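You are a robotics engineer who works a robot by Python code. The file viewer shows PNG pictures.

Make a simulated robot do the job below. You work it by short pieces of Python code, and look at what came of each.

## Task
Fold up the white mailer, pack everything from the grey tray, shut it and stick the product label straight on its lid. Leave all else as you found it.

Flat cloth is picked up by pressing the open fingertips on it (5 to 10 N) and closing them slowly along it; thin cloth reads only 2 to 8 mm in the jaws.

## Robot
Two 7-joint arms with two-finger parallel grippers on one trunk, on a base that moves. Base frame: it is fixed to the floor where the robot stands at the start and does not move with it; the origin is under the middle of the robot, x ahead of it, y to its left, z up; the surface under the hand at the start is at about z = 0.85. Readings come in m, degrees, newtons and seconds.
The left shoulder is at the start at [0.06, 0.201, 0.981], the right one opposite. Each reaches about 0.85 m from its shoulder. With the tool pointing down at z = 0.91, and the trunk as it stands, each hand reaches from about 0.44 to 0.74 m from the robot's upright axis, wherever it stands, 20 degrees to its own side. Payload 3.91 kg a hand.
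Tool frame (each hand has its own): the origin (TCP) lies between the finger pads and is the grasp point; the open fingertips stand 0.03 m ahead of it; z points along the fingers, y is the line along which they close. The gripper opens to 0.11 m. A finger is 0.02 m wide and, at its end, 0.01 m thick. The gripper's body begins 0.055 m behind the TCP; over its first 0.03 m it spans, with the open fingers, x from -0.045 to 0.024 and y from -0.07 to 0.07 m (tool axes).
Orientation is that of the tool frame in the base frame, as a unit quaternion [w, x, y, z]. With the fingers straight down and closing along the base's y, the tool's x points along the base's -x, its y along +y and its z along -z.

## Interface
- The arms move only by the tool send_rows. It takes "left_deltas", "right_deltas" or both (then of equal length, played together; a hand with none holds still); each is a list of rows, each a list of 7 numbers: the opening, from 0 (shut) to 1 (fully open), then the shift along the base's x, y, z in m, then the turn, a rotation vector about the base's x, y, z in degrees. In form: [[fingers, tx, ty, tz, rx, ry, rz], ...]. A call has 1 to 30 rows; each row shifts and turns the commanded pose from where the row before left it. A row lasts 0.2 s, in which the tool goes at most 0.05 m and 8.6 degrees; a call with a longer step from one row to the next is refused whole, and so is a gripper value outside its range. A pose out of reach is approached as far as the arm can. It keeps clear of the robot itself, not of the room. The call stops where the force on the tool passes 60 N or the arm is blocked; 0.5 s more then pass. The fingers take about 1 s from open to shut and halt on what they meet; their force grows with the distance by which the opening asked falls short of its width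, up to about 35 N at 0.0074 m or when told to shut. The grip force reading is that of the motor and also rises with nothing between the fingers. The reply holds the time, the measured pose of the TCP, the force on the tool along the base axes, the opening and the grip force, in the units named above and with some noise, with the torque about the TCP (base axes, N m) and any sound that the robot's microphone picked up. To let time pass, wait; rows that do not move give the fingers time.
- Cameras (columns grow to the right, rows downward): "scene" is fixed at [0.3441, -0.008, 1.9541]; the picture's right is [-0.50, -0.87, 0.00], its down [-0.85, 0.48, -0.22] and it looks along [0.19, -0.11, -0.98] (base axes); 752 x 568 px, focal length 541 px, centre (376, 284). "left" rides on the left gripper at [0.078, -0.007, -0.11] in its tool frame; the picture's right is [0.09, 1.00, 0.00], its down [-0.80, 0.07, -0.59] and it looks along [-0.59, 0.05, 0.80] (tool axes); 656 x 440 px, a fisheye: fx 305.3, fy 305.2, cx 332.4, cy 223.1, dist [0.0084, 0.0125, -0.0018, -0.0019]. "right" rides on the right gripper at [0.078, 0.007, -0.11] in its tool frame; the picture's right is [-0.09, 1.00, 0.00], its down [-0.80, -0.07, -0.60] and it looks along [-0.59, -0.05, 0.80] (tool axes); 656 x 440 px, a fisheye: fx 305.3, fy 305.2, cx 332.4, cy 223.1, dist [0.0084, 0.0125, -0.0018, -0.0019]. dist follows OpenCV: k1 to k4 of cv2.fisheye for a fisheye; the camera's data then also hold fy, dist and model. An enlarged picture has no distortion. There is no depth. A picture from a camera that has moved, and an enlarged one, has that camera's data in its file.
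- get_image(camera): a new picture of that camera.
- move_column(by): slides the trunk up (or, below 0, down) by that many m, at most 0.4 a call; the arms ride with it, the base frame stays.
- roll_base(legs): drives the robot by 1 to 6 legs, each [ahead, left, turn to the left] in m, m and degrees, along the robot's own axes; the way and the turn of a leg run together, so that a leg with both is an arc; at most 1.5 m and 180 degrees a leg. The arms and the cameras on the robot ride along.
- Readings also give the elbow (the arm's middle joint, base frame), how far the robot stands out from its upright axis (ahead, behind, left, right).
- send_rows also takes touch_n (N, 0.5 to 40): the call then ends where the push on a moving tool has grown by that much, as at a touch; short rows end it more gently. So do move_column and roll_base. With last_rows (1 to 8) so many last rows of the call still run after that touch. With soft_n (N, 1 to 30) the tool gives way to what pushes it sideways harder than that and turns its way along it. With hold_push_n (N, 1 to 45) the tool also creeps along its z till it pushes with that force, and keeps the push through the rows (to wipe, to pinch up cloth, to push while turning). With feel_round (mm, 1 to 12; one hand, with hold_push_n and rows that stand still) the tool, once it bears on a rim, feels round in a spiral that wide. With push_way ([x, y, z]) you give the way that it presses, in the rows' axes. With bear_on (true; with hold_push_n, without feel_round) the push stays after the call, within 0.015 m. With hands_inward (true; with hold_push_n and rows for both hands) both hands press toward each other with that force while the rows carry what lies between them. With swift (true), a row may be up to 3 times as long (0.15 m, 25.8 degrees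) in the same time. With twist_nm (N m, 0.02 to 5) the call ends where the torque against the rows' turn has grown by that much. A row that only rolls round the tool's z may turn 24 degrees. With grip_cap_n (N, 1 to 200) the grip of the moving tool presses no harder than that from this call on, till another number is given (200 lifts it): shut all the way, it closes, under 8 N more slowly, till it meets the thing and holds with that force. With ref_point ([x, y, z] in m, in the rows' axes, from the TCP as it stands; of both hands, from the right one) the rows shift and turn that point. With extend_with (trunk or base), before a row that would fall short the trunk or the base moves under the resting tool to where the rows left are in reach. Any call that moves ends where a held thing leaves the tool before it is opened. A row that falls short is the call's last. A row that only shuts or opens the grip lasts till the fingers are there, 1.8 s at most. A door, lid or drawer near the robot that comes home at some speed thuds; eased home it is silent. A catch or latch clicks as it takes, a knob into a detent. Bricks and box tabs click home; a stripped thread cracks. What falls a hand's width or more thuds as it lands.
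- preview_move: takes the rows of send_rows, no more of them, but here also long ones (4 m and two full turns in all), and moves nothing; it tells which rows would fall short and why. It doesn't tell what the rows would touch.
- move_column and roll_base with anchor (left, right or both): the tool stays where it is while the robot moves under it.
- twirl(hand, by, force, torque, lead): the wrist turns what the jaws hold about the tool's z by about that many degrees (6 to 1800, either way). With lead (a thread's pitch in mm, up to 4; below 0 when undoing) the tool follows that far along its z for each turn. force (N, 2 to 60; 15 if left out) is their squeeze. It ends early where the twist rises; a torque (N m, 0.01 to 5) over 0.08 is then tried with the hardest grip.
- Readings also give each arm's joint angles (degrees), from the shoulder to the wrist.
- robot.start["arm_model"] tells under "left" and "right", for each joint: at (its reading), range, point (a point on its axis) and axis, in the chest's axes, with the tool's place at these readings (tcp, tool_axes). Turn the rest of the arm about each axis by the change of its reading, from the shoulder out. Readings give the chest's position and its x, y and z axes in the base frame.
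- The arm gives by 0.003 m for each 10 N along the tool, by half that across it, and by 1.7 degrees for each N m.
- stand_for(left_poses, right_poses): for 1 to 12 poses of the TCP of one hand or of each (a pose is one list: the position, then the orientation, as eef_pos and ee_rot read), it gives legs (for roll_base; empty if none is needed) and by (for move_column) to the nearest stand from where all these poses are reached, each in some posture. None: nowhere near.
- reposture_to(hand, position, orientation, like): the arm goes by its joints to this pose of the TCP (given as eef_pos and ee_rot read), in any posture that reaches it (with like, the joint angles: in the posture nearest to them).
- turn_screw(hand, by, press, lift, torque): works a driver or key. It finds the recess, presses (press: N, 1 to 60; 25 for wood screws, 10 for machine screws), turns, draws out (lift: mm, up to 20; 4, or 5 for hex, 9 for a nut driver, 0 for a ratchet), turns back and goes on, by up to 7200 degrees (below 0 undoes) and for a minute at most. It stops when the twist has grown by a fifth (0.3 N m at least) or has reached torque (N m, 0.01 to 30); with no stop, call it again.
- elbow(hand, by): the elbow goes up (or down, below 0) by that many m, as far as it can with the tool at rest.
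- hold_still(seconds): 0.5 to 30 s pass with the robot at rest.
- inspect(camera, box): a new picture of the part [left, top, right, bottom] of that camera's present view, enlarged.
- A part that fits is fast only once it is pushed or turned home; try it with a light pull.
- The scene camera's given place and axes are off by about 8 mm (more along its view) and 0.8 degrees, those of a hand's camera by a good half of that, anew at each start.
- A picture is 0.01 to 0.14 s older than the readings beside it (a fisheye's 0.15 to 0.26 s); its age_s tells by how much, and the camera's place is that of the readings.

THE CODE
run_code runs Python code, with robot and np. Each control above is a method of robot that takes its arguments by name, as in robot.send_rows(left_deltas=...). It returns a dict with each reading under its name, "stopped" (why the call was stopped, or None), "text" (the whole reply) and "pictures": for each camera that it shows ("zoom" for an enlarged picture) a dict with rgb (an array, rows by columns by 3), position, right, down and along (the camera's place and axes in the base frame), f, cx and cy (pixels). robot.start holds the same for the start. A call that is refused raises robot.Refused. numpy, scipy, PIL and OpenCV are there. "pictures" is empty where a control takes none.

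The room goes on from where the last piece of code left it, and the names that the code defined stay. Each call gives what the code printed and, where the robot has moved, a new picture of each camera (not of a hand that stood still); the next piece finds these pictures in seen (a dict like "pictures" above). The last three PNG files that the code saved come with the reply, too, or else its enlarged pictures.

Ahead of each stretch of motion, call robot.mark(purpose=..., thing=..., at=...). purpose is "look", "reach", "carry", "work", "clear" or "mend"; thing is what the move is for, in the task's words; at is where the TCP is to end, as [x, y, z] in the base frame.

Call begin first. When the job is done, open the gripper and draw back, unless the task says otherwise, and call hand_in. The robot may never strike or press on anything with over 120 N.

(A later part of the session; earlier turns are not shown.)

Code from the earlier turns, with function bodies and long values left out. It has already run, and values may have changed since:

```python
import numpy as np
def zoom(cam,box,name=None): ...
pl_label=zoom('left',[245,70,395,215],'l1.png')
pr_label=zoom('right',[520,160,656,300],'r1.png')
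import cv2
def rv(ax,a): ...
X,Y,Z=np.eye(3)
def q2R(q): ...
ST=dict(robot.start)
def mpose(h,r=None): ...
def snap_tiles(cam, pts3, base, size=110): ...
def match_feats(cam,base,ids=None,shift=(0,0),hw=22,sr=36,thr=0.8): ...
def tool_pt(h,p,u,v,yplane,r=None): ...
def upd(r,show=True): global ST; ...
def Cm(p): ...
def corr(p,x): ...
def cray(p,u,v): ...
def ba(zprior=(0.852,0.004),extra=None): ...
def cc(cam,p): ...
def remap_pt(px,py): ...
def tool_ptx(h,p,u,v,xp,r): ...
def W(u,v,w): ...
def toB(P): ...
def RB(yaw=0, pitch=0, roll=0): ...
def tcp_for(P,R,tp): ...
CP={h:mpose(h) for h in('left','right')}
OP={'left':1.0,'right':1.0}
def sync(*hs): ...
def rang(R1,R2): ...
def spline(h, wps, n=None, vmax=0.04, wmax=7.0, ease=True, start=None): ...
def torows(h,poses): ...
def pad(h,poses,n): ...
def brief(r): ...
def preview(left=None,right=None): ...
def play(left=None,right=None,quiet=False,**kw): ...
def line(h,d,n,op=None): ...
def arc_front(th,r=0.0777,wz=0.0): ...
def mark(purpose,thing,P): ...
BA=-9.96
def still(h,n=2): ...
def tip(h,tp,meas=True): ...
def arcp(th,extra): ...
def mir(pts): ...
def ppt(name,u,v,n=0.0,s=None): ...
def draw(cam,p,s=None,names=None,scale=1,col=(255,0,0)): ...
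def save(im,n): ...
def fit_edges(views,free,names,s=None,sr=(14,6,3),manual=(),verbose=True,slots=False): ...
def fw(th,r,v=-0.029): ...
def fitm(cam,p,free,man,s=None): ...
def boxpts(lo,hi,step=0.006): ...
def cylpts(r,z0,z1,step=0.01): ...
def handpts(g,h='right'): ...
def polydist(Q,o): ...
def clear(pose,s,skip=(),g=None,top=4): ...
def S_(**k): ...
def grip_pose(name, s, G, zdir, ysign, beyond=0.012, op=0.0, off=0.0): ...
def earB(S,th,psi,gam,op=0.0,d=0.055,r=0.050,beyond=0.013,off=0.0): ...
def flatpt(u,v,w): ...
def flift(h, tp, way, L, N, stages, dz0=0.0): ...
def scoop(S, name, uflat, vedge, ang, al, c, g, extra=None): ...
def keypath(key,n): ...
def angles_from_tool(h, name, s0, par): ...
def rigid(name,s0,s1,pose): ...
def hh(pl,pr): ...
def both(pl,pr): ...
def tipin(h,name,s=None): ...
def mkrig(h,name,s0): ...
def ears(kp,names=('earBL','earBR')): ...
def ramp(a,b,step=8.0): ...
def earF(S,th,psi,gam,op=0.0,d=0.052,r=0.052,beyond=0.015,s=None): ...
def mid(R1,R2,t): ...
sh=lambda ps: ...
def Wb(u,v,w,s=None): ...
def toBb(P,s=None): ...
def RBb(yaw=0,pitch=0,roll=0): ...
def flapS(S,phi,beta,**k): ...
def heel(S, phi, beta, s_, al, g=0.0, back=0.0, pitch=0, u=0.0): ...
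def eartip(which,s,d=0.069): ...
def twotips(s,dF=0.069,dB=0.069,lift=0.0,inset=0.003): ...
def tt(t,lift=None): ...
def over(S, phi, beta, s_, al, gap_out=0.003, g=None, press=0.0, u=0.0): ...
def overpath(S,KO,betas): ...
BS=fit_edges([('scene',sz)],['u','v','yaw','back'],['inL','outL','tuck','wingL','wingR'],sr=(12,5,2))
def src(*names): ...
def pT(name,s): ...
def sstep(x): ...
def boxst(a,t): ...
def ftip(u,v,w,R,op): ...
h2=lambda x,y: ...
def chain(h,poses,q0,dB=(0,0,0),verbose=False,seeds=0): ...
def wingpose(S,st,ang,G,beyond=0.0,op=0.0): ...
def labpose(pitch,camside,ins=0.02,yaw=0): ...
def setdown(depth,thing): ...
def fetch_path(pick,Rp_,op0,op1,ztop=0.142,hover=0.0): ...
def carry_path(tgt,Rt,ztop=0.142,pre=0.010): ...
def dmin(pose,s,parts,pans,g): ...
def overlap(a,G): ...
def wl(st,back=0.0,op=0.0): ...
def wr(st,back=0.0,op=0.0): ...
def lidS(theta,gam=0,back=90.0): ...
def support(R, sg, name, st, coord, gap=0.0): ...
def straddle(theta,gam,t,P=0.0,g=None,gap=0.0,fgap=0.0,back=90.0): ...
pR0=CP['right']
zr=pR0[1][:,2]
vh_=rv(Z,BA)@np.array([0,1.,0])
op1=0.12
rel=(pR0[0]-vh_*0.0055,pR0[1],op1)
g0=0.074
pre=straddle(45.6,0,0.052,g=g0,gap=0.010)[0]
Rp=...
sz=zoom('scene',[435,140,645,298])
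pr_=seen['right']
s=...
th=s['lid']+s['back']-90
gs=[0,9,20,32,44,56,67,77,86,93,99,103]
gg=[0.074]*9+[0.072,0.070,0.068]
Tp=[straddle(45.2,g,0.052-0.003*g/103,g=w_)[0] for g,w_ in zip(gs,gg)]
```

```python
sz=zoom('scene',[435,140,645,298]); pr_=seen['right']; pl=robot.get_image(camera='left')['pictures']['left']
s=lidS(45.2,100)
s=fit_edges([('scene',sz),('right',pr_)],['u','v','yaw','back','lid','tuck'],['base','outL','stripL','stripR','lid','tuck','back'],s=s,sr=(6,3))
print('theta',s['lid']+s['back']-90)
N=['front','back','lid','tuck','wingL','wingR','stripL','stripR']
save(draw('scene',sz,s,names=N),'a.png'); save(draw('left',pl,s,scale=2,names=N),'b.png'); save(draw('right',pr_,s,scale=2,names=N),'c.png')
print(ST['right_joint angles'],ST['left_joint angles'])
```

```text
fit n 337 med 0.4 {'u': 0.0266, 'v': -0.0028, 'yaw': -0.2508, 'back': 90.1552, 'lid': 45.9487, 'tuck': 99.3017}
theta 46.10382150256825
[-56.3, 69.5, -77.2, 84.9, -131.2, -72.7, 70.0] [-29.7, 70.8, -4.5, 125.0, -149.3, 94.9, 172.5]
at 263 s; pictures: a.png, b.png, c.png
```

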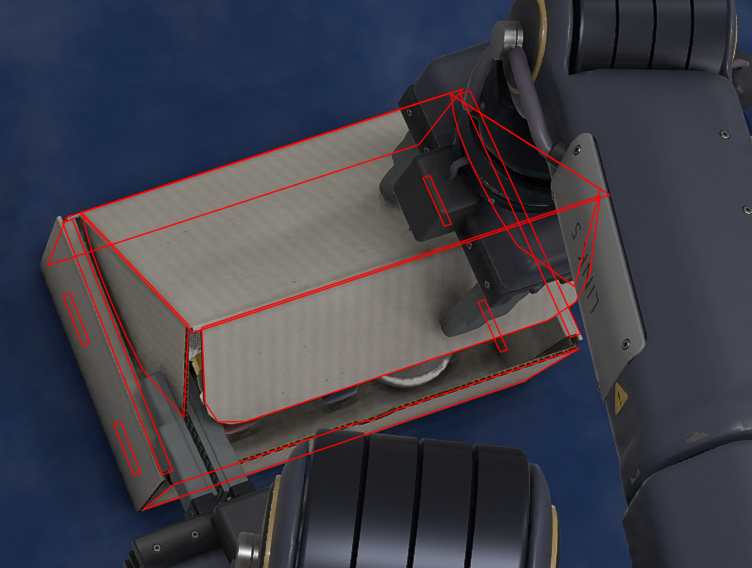

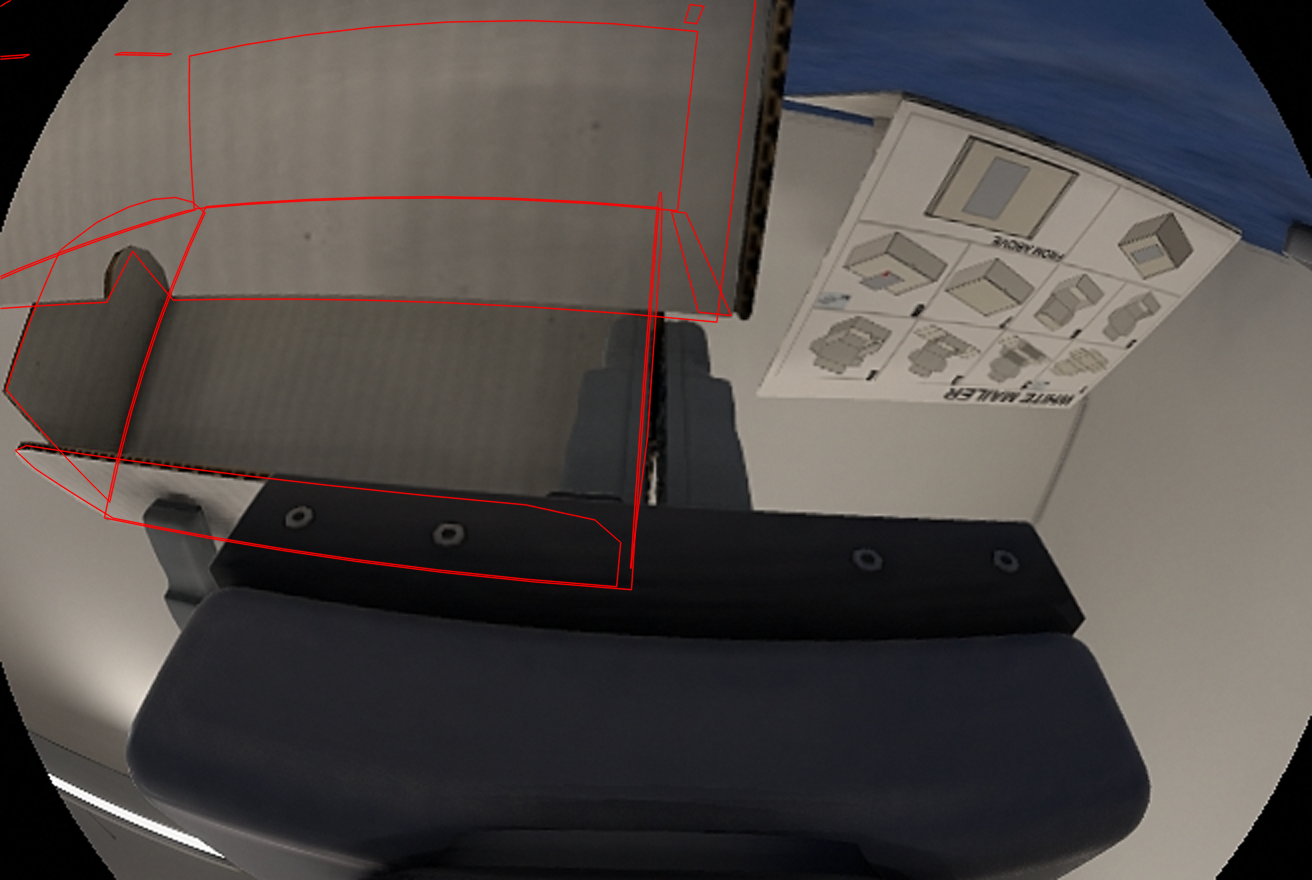

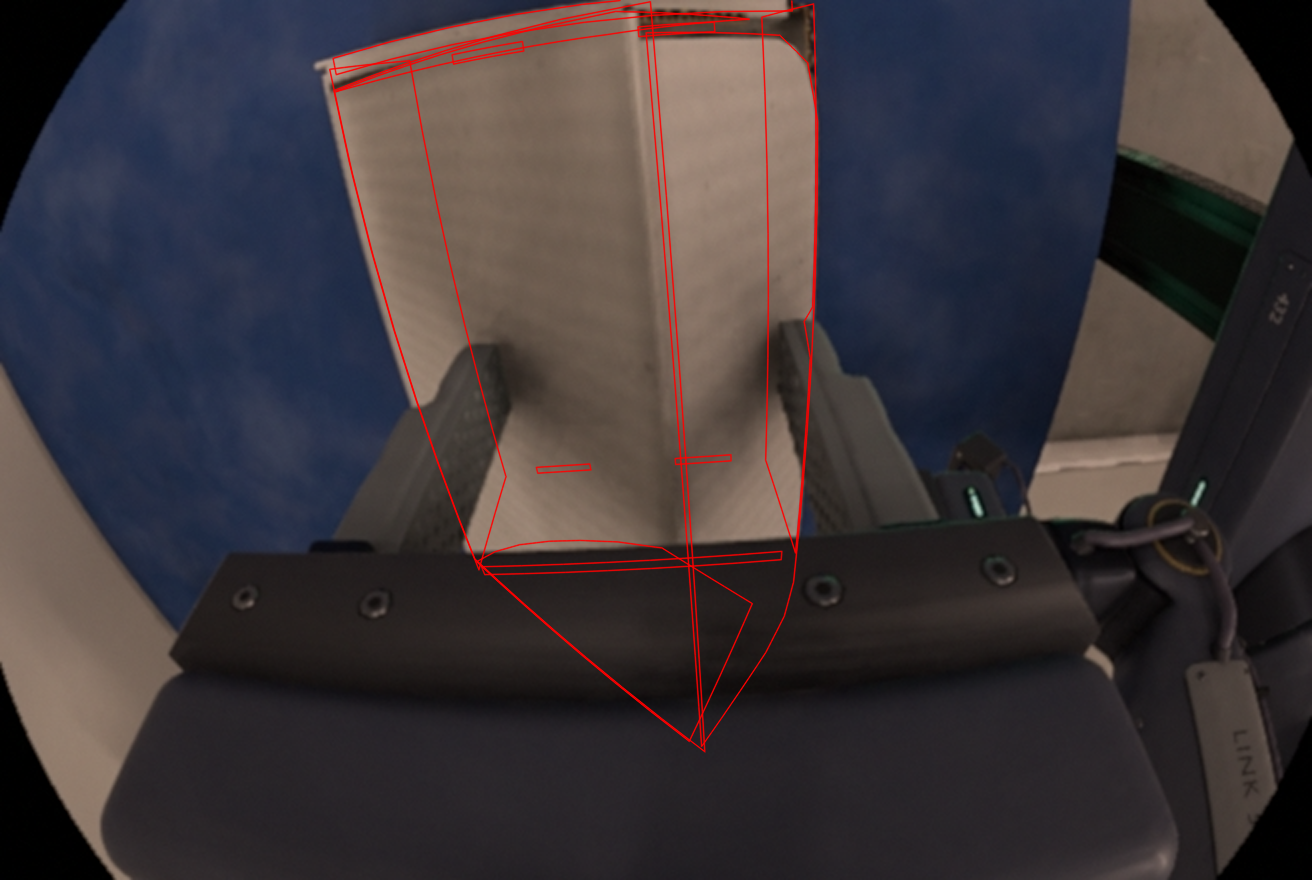

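```python
BS.update(u=0.0265,v=-0.0028,yaw=-0.3,lid=46.0,tuck=99.5)
sync('left'); pL0=CP['left']; zl=pL0[1][:,2]; uh_=rv(Z,BA)@np.array([1.,0,0])
rel=(pL0[0]+vh_*0.003,pL0[1],0.12)
L1=[rel,rel,rel,(rel[0]-zl*0.012,pL0[1],0.12),(rel[0]-zl*0.032+vh_*0.002,pL0[1],0.12)]
Rl=rv(zl,-20)@pL0[1]
L2=spline('left',[(rel[0]-zl*0.042+vh_*0.03+[0,0,0.012],rv(zl,-6)@pL0[1],0.16),(rel[0]-zl*0.042+vh_*0.085+[0,0,0.03],Rl,0.2)],start=L1[-1])
Lp=L1+L2
pR1=CP['right']; eR=pR1[1][:,1]*np.sign(pR1[1][:,1]@uh_); gq=0.0625
sq=(pR1[0]+eR*(0.068-gq)/2,pR1[1],gq/0.11)
sA=lidS(46,104)
Rp=[sq]*7+[rigid('lid',sA,lidS(t,104),sq) for t in ramp(46,68.5,4)]
for i in range(max(len(Lp),len(Rp))):
    a=Lp[min(i,len(Lp)-1)]; b=Rp[min(i,len(Rp)-1)]; t=([46]*7+ramp(46,68.5,4))[min(i,len(Rp)-1)]
    print(i,toBb(a[0]),clear(a,lidS(t,104),top=3),'|',toBb(b[0]),clear(b,lidS(t,104),skip=('lid','tuck'),top=1),hh(a,b))
print('cam dir at end',np.round(Rl[:,0]@rv(Z,BA),2))
print(toBb(ppt('tuck',0.3863,0,-0.0015,lidS(68.5,104))),toBb(ppt('tuck',0.3863,0,-0.0015,lidS(63,104))),toBb(ppt('front',-0.1578,0.05,0.0015)))
preview(Lp,Rp)
a=chain('left',Lp,np.array(ST['left_joint angles']),verbose=True)
```

```text
0 [-0.0603  0.1162  0.1099] fm-wingL 1 fm-tuck 5 fp-wingL 8 | [-0.0204 -0.0302  0.1785] body-lid 43 94
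1 [-0.0603  0.1162  0.1099] fm-wingL 1 fm-tuck 5 fp-wingL 8 | [-0.0204 -0.0302  0.1785] body-lid 43 94
2 [-0.0603  0.1162  0.1099] fm-wingL 1 fm-tuck 5 fp-wingL 8 | [-0.0204 -0.0302  0.1785] body-lid 43 94
3 [-0.0722  0.1161  0.1114] fm-wingL 2 fm-tuck 5 fp-wingL 8 | [-0.0204 -0.0302  0.1785] body-lid 43 100
4 [-0.092   0.1179  0.1139] fm-wingL 3 fm-tuck 9 fp-wingL 11 | [-0.0204 -0.0302  0.1785] body-lid 43 113
5 [-0.0973  0.1292  0.1197] fm-wingL 8 fm-tuck 11 cam-table 24 | [-0.0204 -0.0302  0.1785] body-lid 43 124
6 [-0.1021  0.1503  0.129 ] fm-wingL 23 fm-tuck 29 cam-table 32 | [-0.0204 -0.0302  0.1785] body-lid 43 143
7 [-0.1022  0.1746  0.1379] cam-table 41 fm-wingL 44 fm-tuck 48 | [-0.0235 -0.0302  0.1752] body-lid 43 155
8 [-0.1023  0.1925  0.1434] cam-table 47 fm-wingL 60 fm-tuck 62 | [-0.0296 -0.0302  0.1682] body-tuck 43 162
9 [-0.1024  0.2008  0.1452] cam-table 49 body-disp 64 fm-wingL 68 | [-0.0351 -0.0302  0.1608] body-lid 43 162
10 [-0.1024  0.2008  0.1452] cam-table 49 body-disp 64 fm-wingL 68 | [-0.0402 -0.0302  0.1531] fp-front 36 155
11 [-0.1024  0.2008  0.1452] cam-table 49 body-disp 64 fm-lid 67 | [-0.0447 -0.0302  0.1451] fp-front 26 148
12 [-0.1024  0.2008  0.1452] cam-table 49 body-disp 64 fm-lid 65 | [-0.0488 -0.0302  0.1368] fp-front 16 142
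13 [-0.1024  0.2008  0.1452] cam-table 49 body-disp 64 fm-lid 64 | [-0.0506 -0.0302  0.1325] fp-front 12 139
cam dir at end [-0.12 -0.36 -0.93]
[-0.076  -0.      0.0656] [-0.0767  0.      0.0806] [-0.0834  0.05    0.0793]
preview 14 left hand would fall short: row 9, 10 (row 9: joint 5, 7 at its end (1 is at the shoulder); short by 0.02 m and 5.0 degrees; another posture of the arm reaches the last pose; with extend_with the robot looks for a place from which the rows are in reach)
[ -26.   71.   -2.  125. -151.   97.  170.] 0.0 [-0.1631  0.1719  0.4332]
[ -26.   71.   -2.  125. -151.   97.  170.] 0.0 [-0.1631  0.1719  0.4332]
[ -26.   71.   -2.  125. -151.   97.  170.] 0.0 [-0.1631  0.1719  0.4332]
[ -26.   71.   -1.  127. -151.   99.  170.] 0.0 [-0.1623  0.1716  0.4314]
[ -25.   72.    2.  130. -150.  103.  170.] 0.0 [-0.1593  0.1727  0.4264]
[ -21.   71.    4.  133. -153.  106.  170.] 0.0 [-0.1516  0.1957  0.4242]
[ -13.   69.    7.  136. -159.  109.  170.] 0.0 [-0.1425  0.2391  0.4203]
[  -6.   65.   12.  139. -162.  109.  170.] 0.0101 [-0.1429  0.2818  0.4236]
[  -2.   63.   16.  141. -162.  108.  170.] 0.023 [-0.1481  0.3108  0.4288]
[   1.   61.   18.  141. -162.  108.  170.] 0.029 [-0.1514  0.3253  0.4306]
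at 263 s; pictures: scene
```

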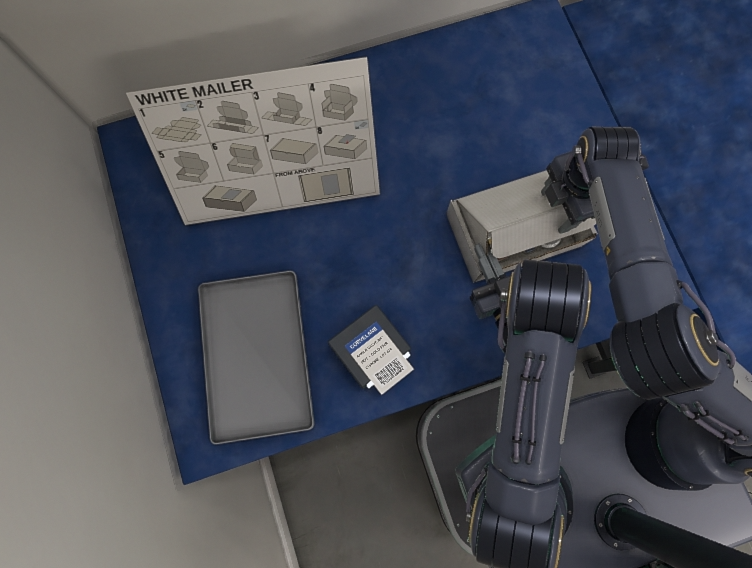

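```python
L2=[(rel[0]-zl*0.040+vh_*0.014+[0,0,0.008],rv(zl,4)@pL0[1],0.14),(rel[0]-zl*0.042+vh_*0.03+[0,0,0.018],rv(zl,10)@pL0[1],0.16),(rel[0]-zl*0.042+vh_*0.04+[0,0,0.024],rv(zl,14)@pL0[1],0.16)]
Lp=L1+L2
print([clear(p,lidS(46,104),top=1) for p in Lp],[clear(Lp[-1],lidS(t,g),top=1) for t,g in((55,104),(68,104),(75,92),(90,88))])
if preview(Lp,Rp):
    mark('clear','left wing of the lid',Lp[-1][0])
    r=play(Lp,Rp[:7])
    print(r['right_wrist_torque'],ST['left_joint angles'])
```

```text
['fm-wingL 1', 'fm-wingL 1', 'fm-wingL 1', 'fm-wingL 2', 'fm-wingL 3', 'fm-tuck 11', 'fm-wingL 22', 'fm-tuck 31'] ['fm-tuck 29', 'fm-lid 23', 'fm-lid 26', 'cam-table 42']
preview 14 every row is in reach
t 264.6 stopped stopped in row 4 (right hand): the held thing left the tool; the commanded pose is now the measured one
 left B[-0.0332  0.1132  0.1094] F[0.2 0.1 0.5] w 0.0131 g 0.0 err [ 41.6 -40.3 -29.8] 14.0deg
 right B[ 0.0054 -0.0333  0.1814] F[-0.9 -0.6  2.6] w 0.0618 g 3.2 err [-0.6 -0.4  2.9] 0.5deg 
  >> left joints allow a turn about the tool's z of: [10.0, -20.0] | right joints allow a turn about the tool's z of: [20.0, -260.0] | stopped in row 4 (right hand): the held thing left the tool; the commanded pose is now the measured one
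[-0.05, 0.05, -0.01] [-29.2, 70.7, -4.8, 125.3, -149.8, 95.1, 172.7]
at 265 s; pictures: scene, right, left
```

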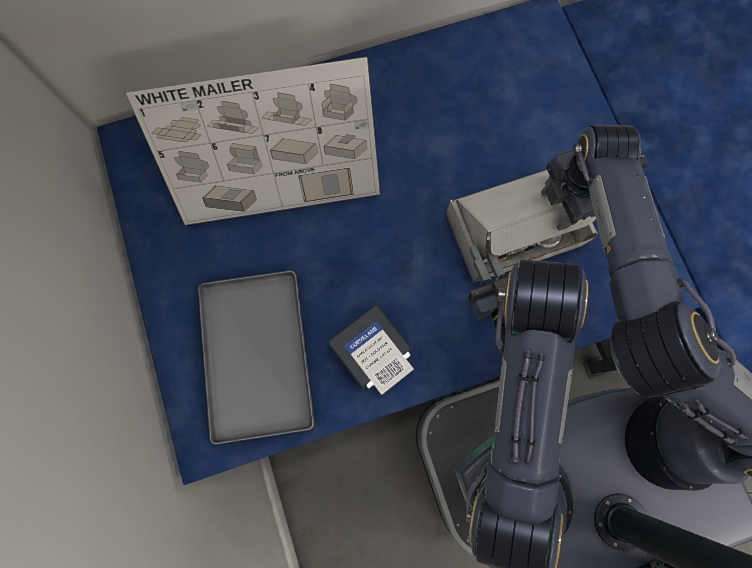

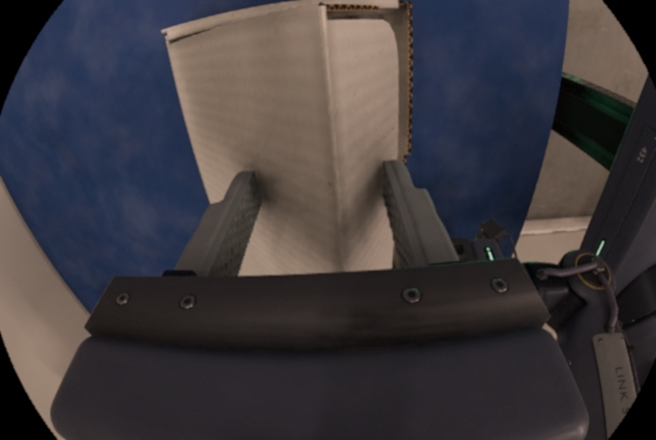

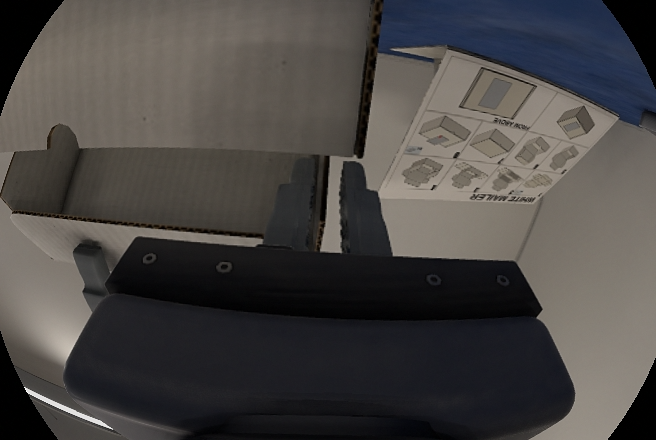

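```python
sz=zoom('scene',[435,140,645,298]); pr_=seen['right']; pl=seen['left']
s=lidS(46,105)
s=fit_edges([('scene',sz),('right',pr_)],['u','v','yaw','back','lid','tuck'],['base','outL','stripL','stripR','lid','tuck','back'],s=s,sr=(6,3))
print('theta',s['lid']+s['back']-90)
save(draw('scene',sz,s,names=N),'a.png'); save(draw('left',pl,s,scale=2,names=N),'b.png'); save(draw('right',pr_,s,scale=2,names=N),'c.png')
sync(); OP['left']=0.12; OP['right']=gq/0.11
```

```text
fit n 330 med 0.98 {'u': 0.0267, 'v': -0.0032, 'yaw': -0.087, 'back': 90.0512, 'lid': 45.5558, 'tuck': 105.1653}
theta 45.606971731295744
at 265 s; pictures: a.png, b.png, c.png
```

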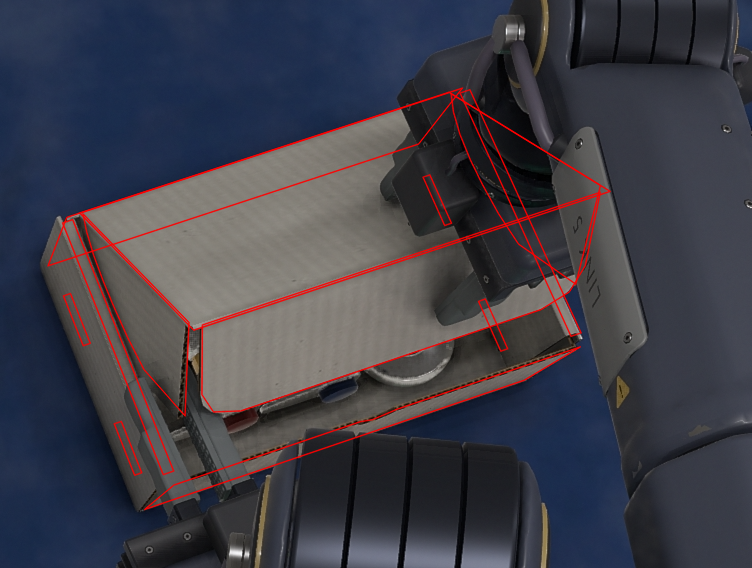

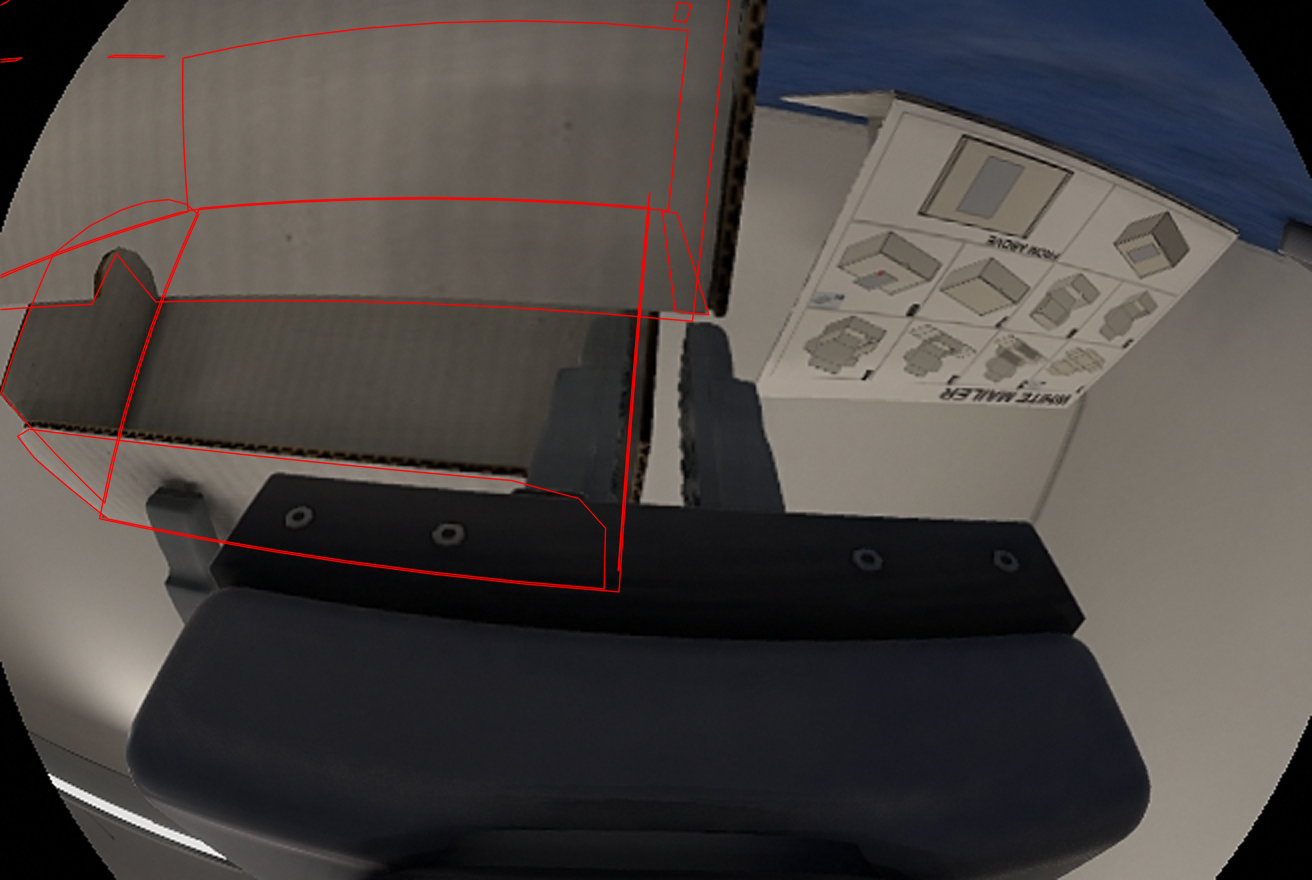

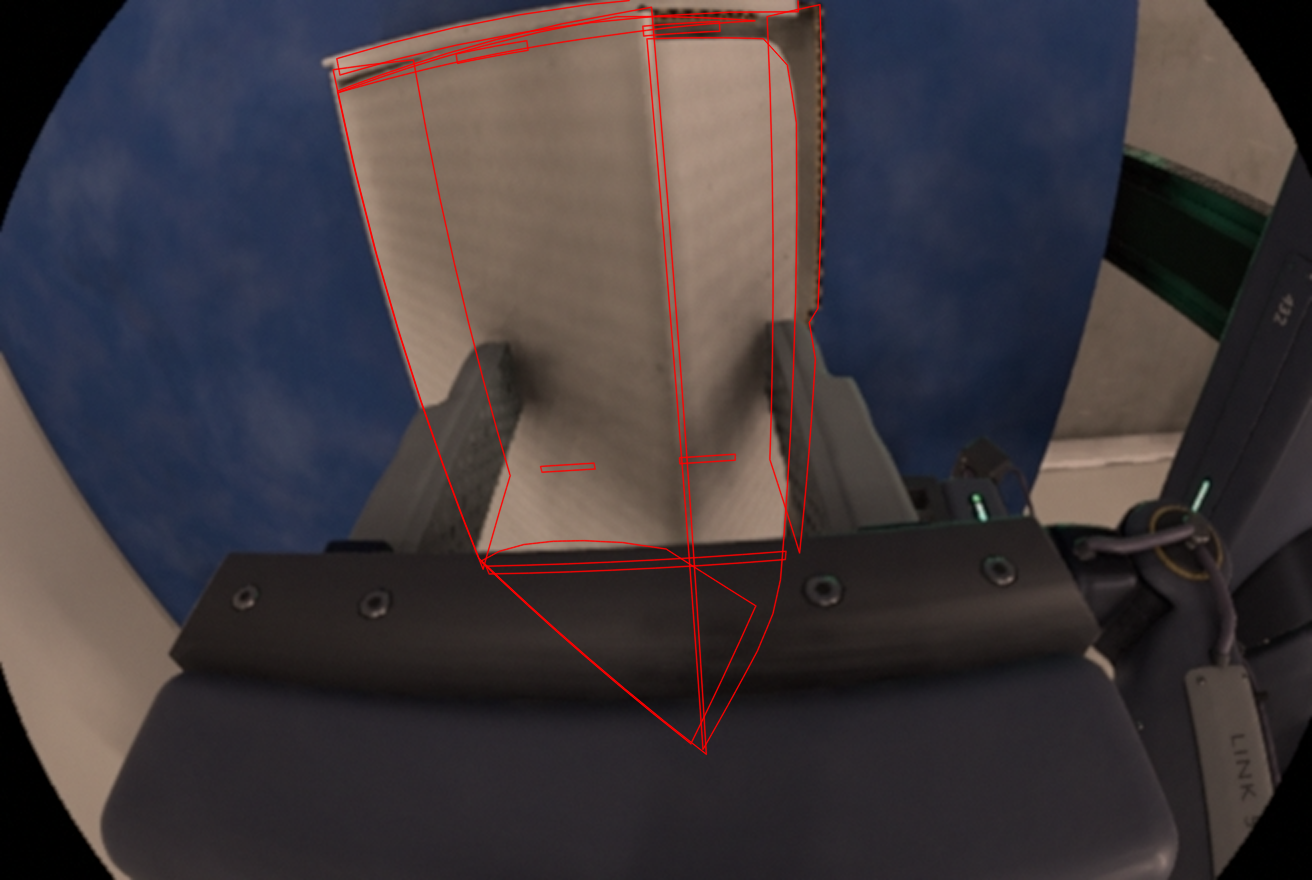

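```python
BS.update(u=0.0266,v=-0.003,yaw=-0.2,lid=45.6,tuck=105)
pL0=CP['left']; zl=pL0[1][:,2]
Lp=[(pL0[0]-zl*0.012-[0,0,0.0005],pL0[1],0.12),(pL0[0]-zl*0.032+vh_*0.001-[0,0,0.001],pL0[1],0.12),(pL0[0]-zl*0.042+vh_*0.014+[0,0,0.006],rv(zl,4)@pL0[1],0.14),(pL0[0]-zl*0.043+vh_*0.03+[0,0,0.018],rv(zl,10)@pL0[1],0.16),(pL0[0]-zl*0.043+vh_*0.04+[0,0,0.024],rv(zl,14)@pL0[1],0.16)]
mark('clear','left wing of the lid',Lp[-1][0])
r=play(Lp)
sq=(CP['right'][0],CP['right'][1],gq/0.11); sA=lidS(45.6,105)
Rp=[rigid('lid',sA,lidS(t,105),sq) for t in ramp(45.6,68.5,4)]
if not r['stopped'] and preview(None,Rp):
    mark('work','lid of the mailer',Rp[-1][0])
    r=play(None,Rp+[Rp[-1]])
    print(r['right_wrist_torque'],ST['right_joint angles'],toB(ST['right_elbow']),toB(ST['left_elbow']))
```

```text
t 266.8 stopped None
 left B[-0.0742  0.1521  0.1397] F[-0.  -0.4  0.6] w 0.0181 g 0.1 err [ 1.6 -0.9  0.9] 0.2deg
 right B[ 0.0054 -0.0332  0.1814] F[-2.7 -0.8  3.3] w 0.0631 g 2.3 err [-0.   0.1  0. ] 0.3deg 
  >> left joints allow a turn about the tool's z of: [0.0, -30.0]
preview 7 every row is in reach
t 268.7 stopped None
 left B[-0.0745  0.1515  0.1392] F[-0.5  0.5 -0.3] w 0.0181 g 0.0 err [ 1.3 -1.4  0.4] 0.2deg
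 right B[-0.0262 -0.0318  0.1339] F[-0.9 -1.   4.3] w 0.0637 g 2.9 err [ 0.   1.3 -0.1] 0.3deg 
  >> right joints allow a turn about the tool's z of: [110.0, -260.0]
[-0.05, -0.11, -0.01] [-66.9, 65.4, -70.7, 112.0, -109.2, -34.4, 49.5] [-0.3329  0.0801  0.5083] [-0.1824  0.1674  0.4619]
at 269 s; pictures: scene, right, left
```

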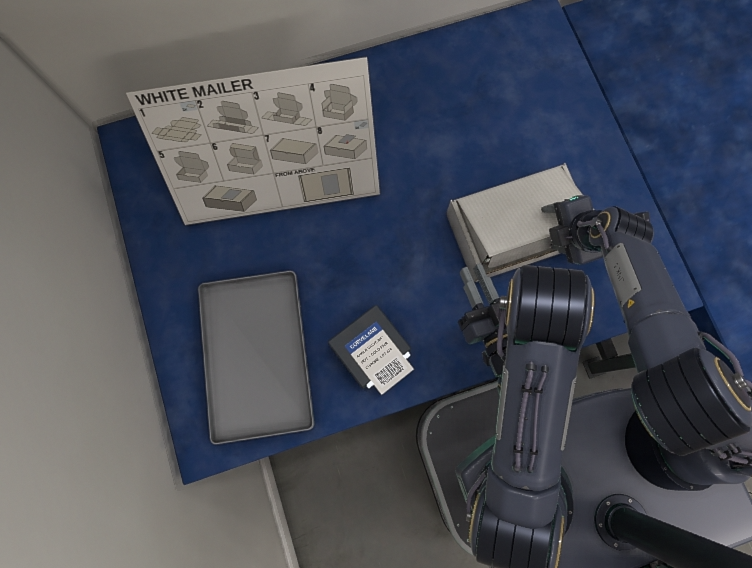

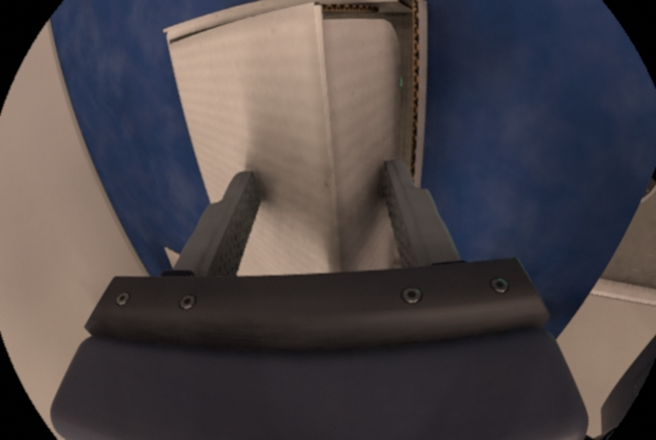

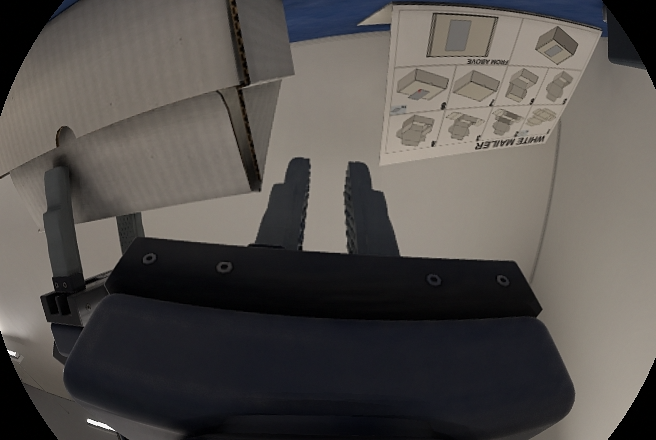

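```python
sz=zoom('scene',[435,140,645,298]); pr_=seen['right']; pl=seen['left']
s=lidS(68.5,105)
s=fit_edges([('scene',sz),('right',pr_)],['u','v','yaw','back','lid'],['base','outL','stripL','stripR','lid','back'],s=s,sr=(6,3))
print('theta',s['lid']+s['back']-90)
save(draw('scene',sz,s,names=N),'a.png'); save(draw('left',pl,s,scale=2,names=N),'b.png'); save(draw('right',pr_,s,scale=2,names=N),'c.png')
p,R=mpose('right'); e=R[:,1]*np.sign(R[:,1]@uh_); print('near tip',toBb(p+R[:,2]*0.03-e*0.0318),'far',toBb(p+R[:,2]*0.03+e*0.0318))
```

```text
fit n 340 med 0.59 {'u': 0.0271, 'v': -0.0041, 'yaw': -0.0221, 'back': 90.3608, 'lid': 68.7154}
theta 69.07623999966188
near tip [-0.0703 -0.0291  0.0939] far [-0.0117 -0.0288  0.1186]
at 269 s; pictures: a.png, b.png, c.png
```

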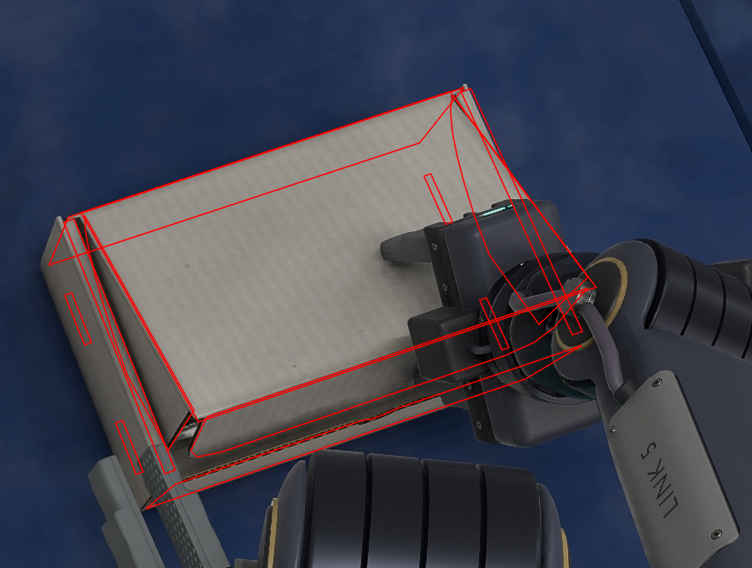

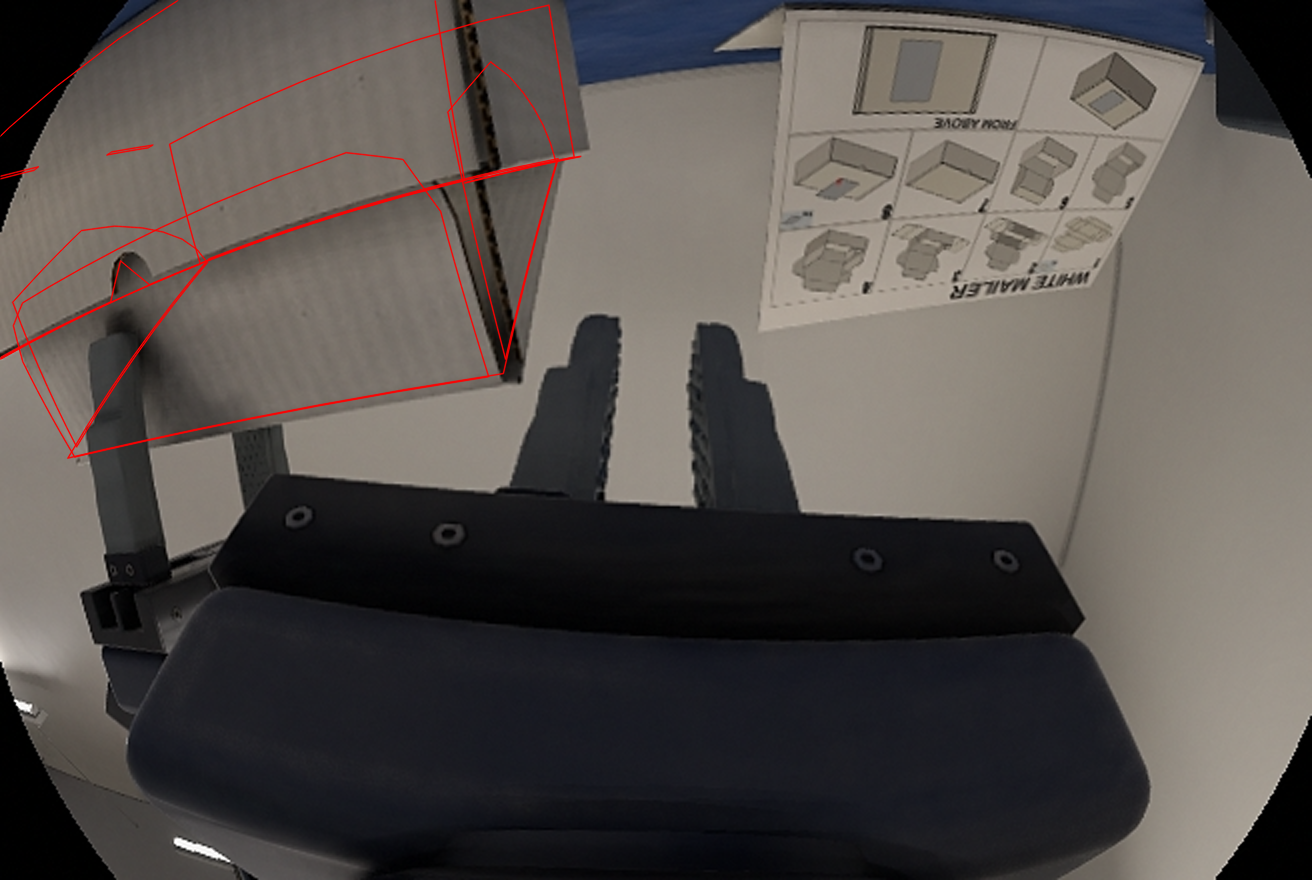

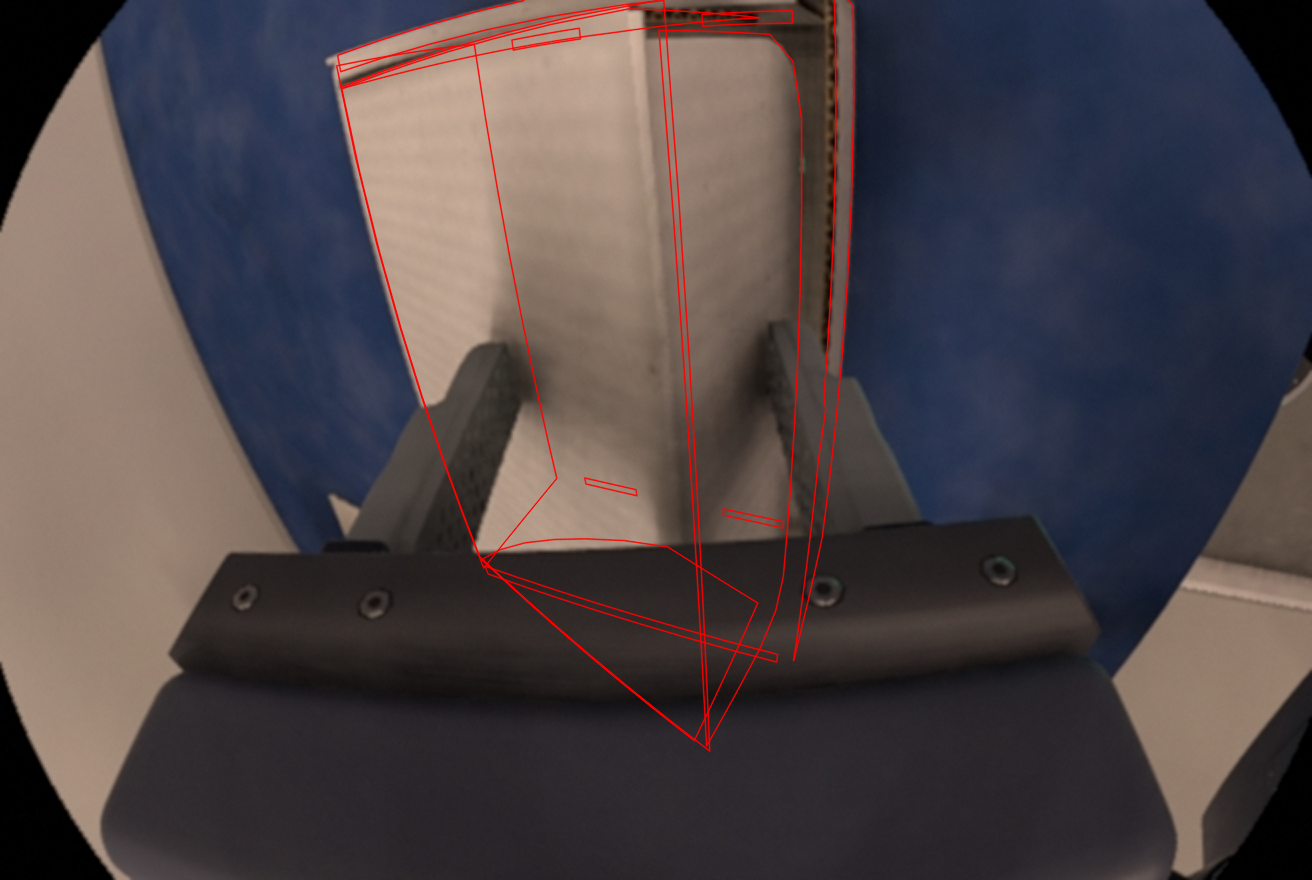

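```python
BS.update(u=0.027,v=-0.0036,yaw=-0.1,lid=68.2); sync('right')
def farpose(theta,P,g,s_=0.099):
    st=lidS(theta,100); R=RBb(90,P); O,e=support(R,1,'lid',st,0.158+s_); return (O-e*g/2,R,g/0.11)
c0=farpose(68.2,22.9,0.0637,0.097); print('model-vs-now',toB(c0[0])-toB(CP['right'][0]),rang(c0[1],CP['right'][1]))
keys=[(70.5,22,0.0645),(72.5,16.5,0.070),(75,10,0.076),(78.5,4,0.080),(82.5,0.5,0.082),(86.5,0,0.082),(88.5,0,0.082)]
Rp=[farpose(*k,0.097) for k in keys]
for p,k in zip(Rp,keys): print(k,toBb(p[0]),clear(p,lidS(k[0],98-(k[0]-70)*0.5),skip=('lid',),top=3))
if preview(None,Rp):
    mark('work','lid of the mailer',Rp[-1][0])
    r=play(None,Rp)
    print(r['right_wrist_torque'])
```

```text
model-vs-now [ 0.0018 -0.0017 -0.0022] 0.2148996504846329
(70.5, 22, 0.0645) [-0.0529 -0.03    0.1286] fp-tuck -1 fp-front 6 fm-tuck 43
(72.5, 16.5, 0.07) [-0.0552 -0.03    0.1286] fp-tuck 3 fp-front 7 fm-tuck 47
(75, 10, 0.076) [-0.0572 -0.03    0.1288] fp-tuck 13 fp-front 13 fm-tuck 51
(78.5, 4, 0.08) [-0.0583 -0.03    0.1275] fp-front 18 fp-tuck 19 fm-tuck 54
(82.5, 0.5, 0.082) [-0.0589 -0.03    0.1234] fp-front 19 fp-tuck 23 fm-tuck 55
(86.5, 0, 0.082) [-0.0595 -0.03    0.117 ] fp-front 16 fp-tuck 23 fm-tuck 56
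(88.5, 0, 0.082) [-0.0597 -0.03    0.1137] fp-front 15 fp-tuck 23 fm-tuck 56
preview 7 every row is in reach
t 270.8 stopped None
 left B[-0.073   0.1522  0.139 ] F[-0.1  0.8  0.1] w 0.0181 g 0.0 err [ 2.8 -0.8  0.2] 0.3deg
 right B[-0.032  -0.0338  0.1117] F[-0.8  1.1  3.7] w 0.0820 g 0.0 err [ 0.7 -0.4 -2. ] 0.4deg 
  >> right joints allow a turn about the tool's z of: [0.0, -260.0]
[-0.04, -0.11, 0.04]
at 271 s; pictures: scene, right
```

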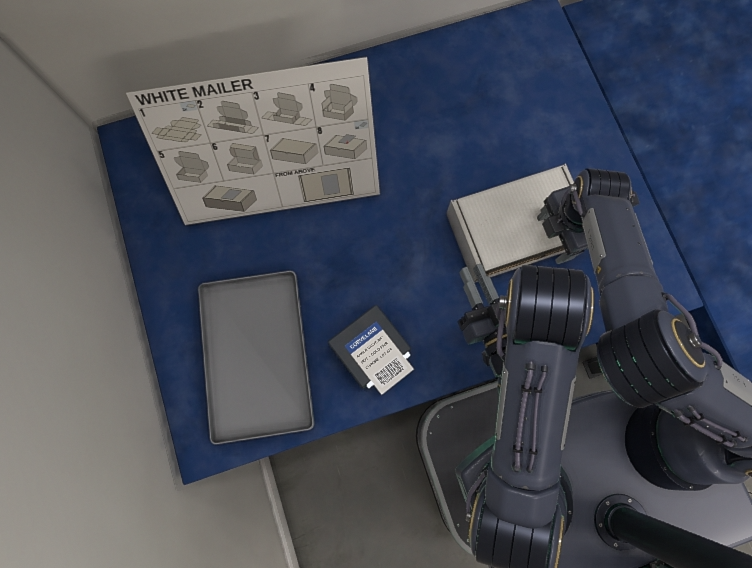

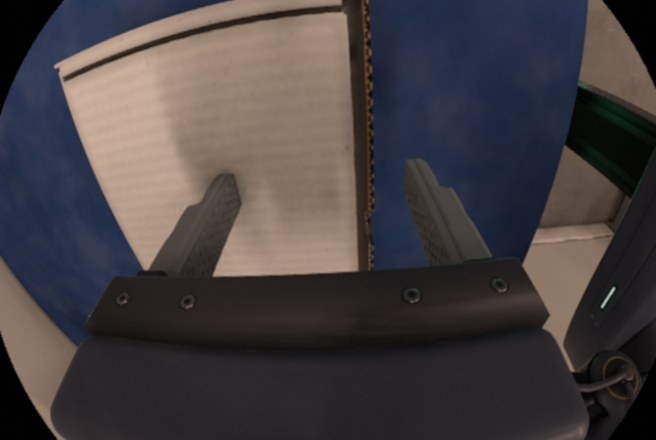

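```python
sync('right')
mark('work','lid of the mailer',CP['right'][0]-[0,0,0.003])
r=play(None,still('right',5),hold_push_n=14)
print(toBb(np.array(r['right_eef_pos'])+q2R(r['right_ee_rot'])[:,2]*0.03),r['right_wrist_torque'],ST['right_mean force'])
pl=robot.get_image(camera='left')['pictures']['left']; save(cv2.resize(pl['rgb'],None,fx=2,fy=2,interpolation=cv2.INTER_CUBIC),'b.png')
sz=zoom('scene',[435,140,645,298],'a.png')
```

```text
t 272.0 stopped None
 left B[-0.0734  0.1521  0.1391] F[-0.2 -0.   0.1] w 0.0181 g 0.1 err [ 2.4 -0.8  0.3] 0.2deg
 right B[-0.0314 -0.0332  0.1073] F[-3.4  0.2 12. ] w 0.0815 g 0.1 err [ 0.6  0.6 -4.4] 0.6deg 
  >> right joints allow a turn about the tool's z of: [0.0, -260.0]
[-0.0581 -0.0295  0.0773] [-0.1, -0.48, 0.05] [-1.07, 1.5, 7.27]
at 272 s; pictures: scene, right, b.png, a.png
```

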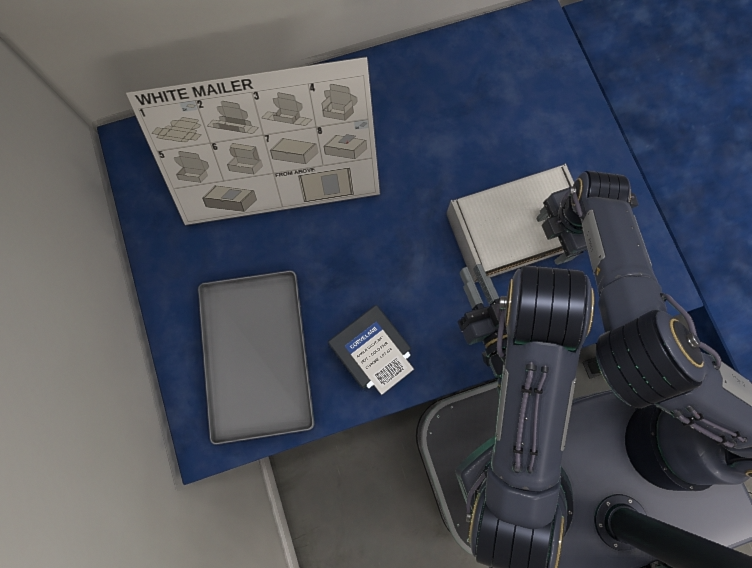

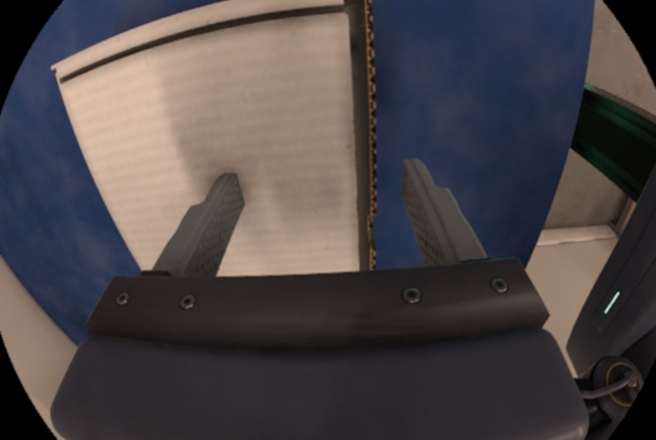

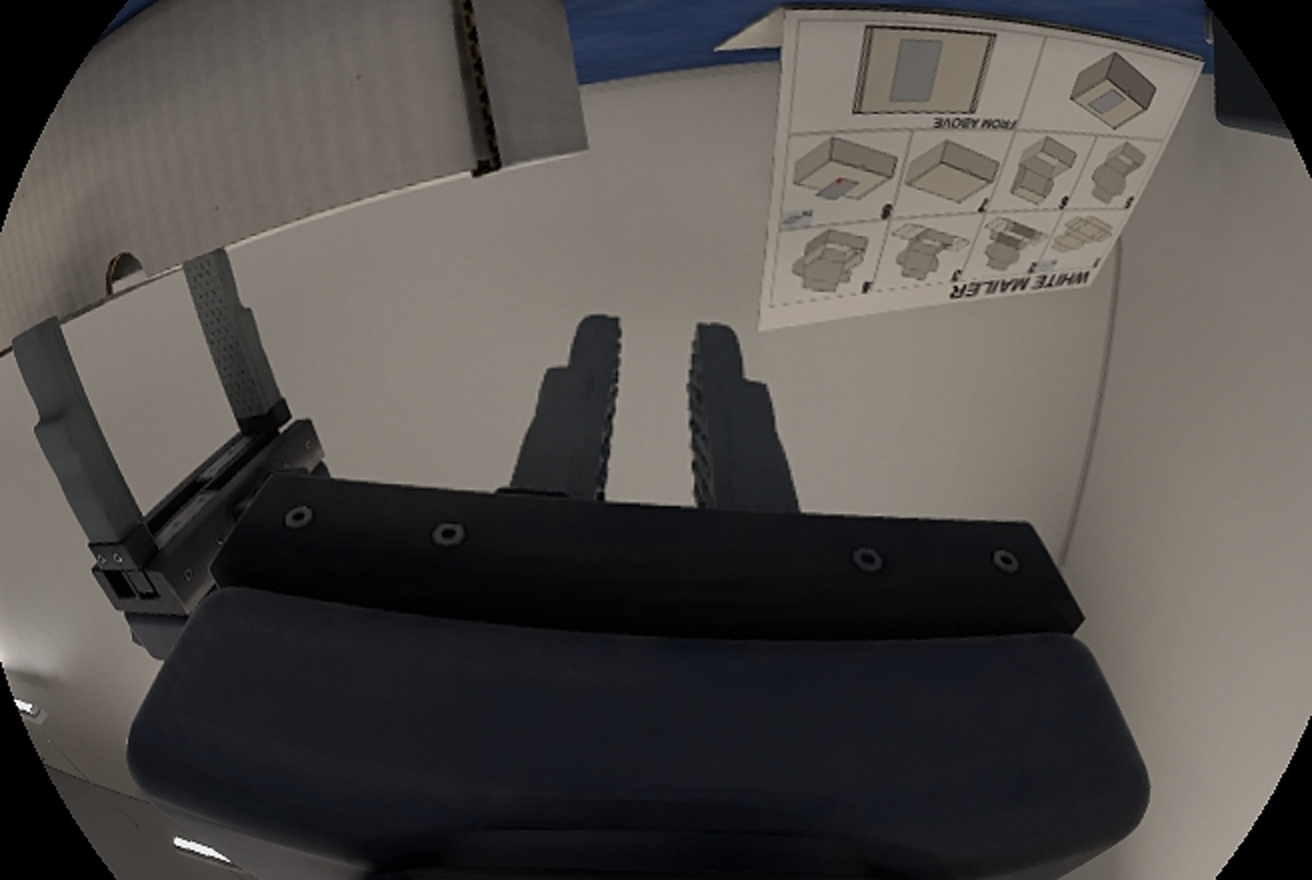

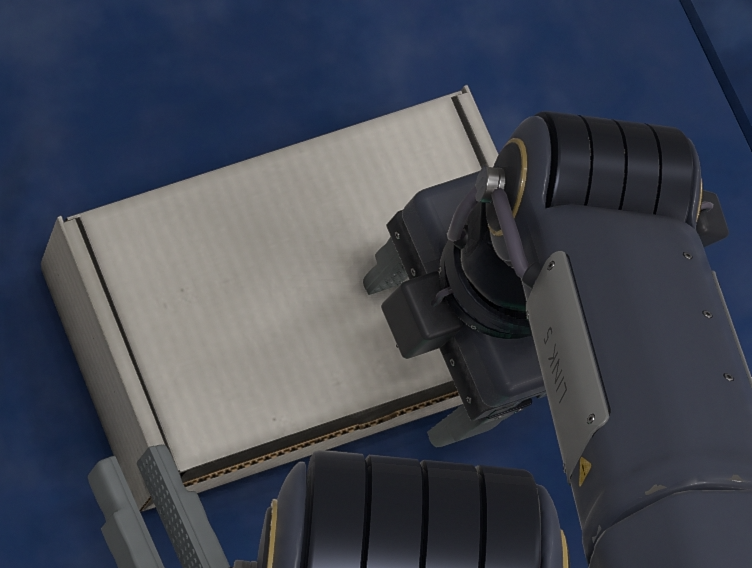

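```python
z=zoom('scene',[268,112,388,208],'a.png')
print(pl_label['position'],pr_label['position'])
save(pl_label['rgb'],'b.png'); save(pr_label['rgb'],'c.png')
```

```text
[ 0.2957 -0.057   1.2462] [ 0.2124 -0.4083  1.177 ]
at 272 s; pictures: a.png, b.png, c.png
```

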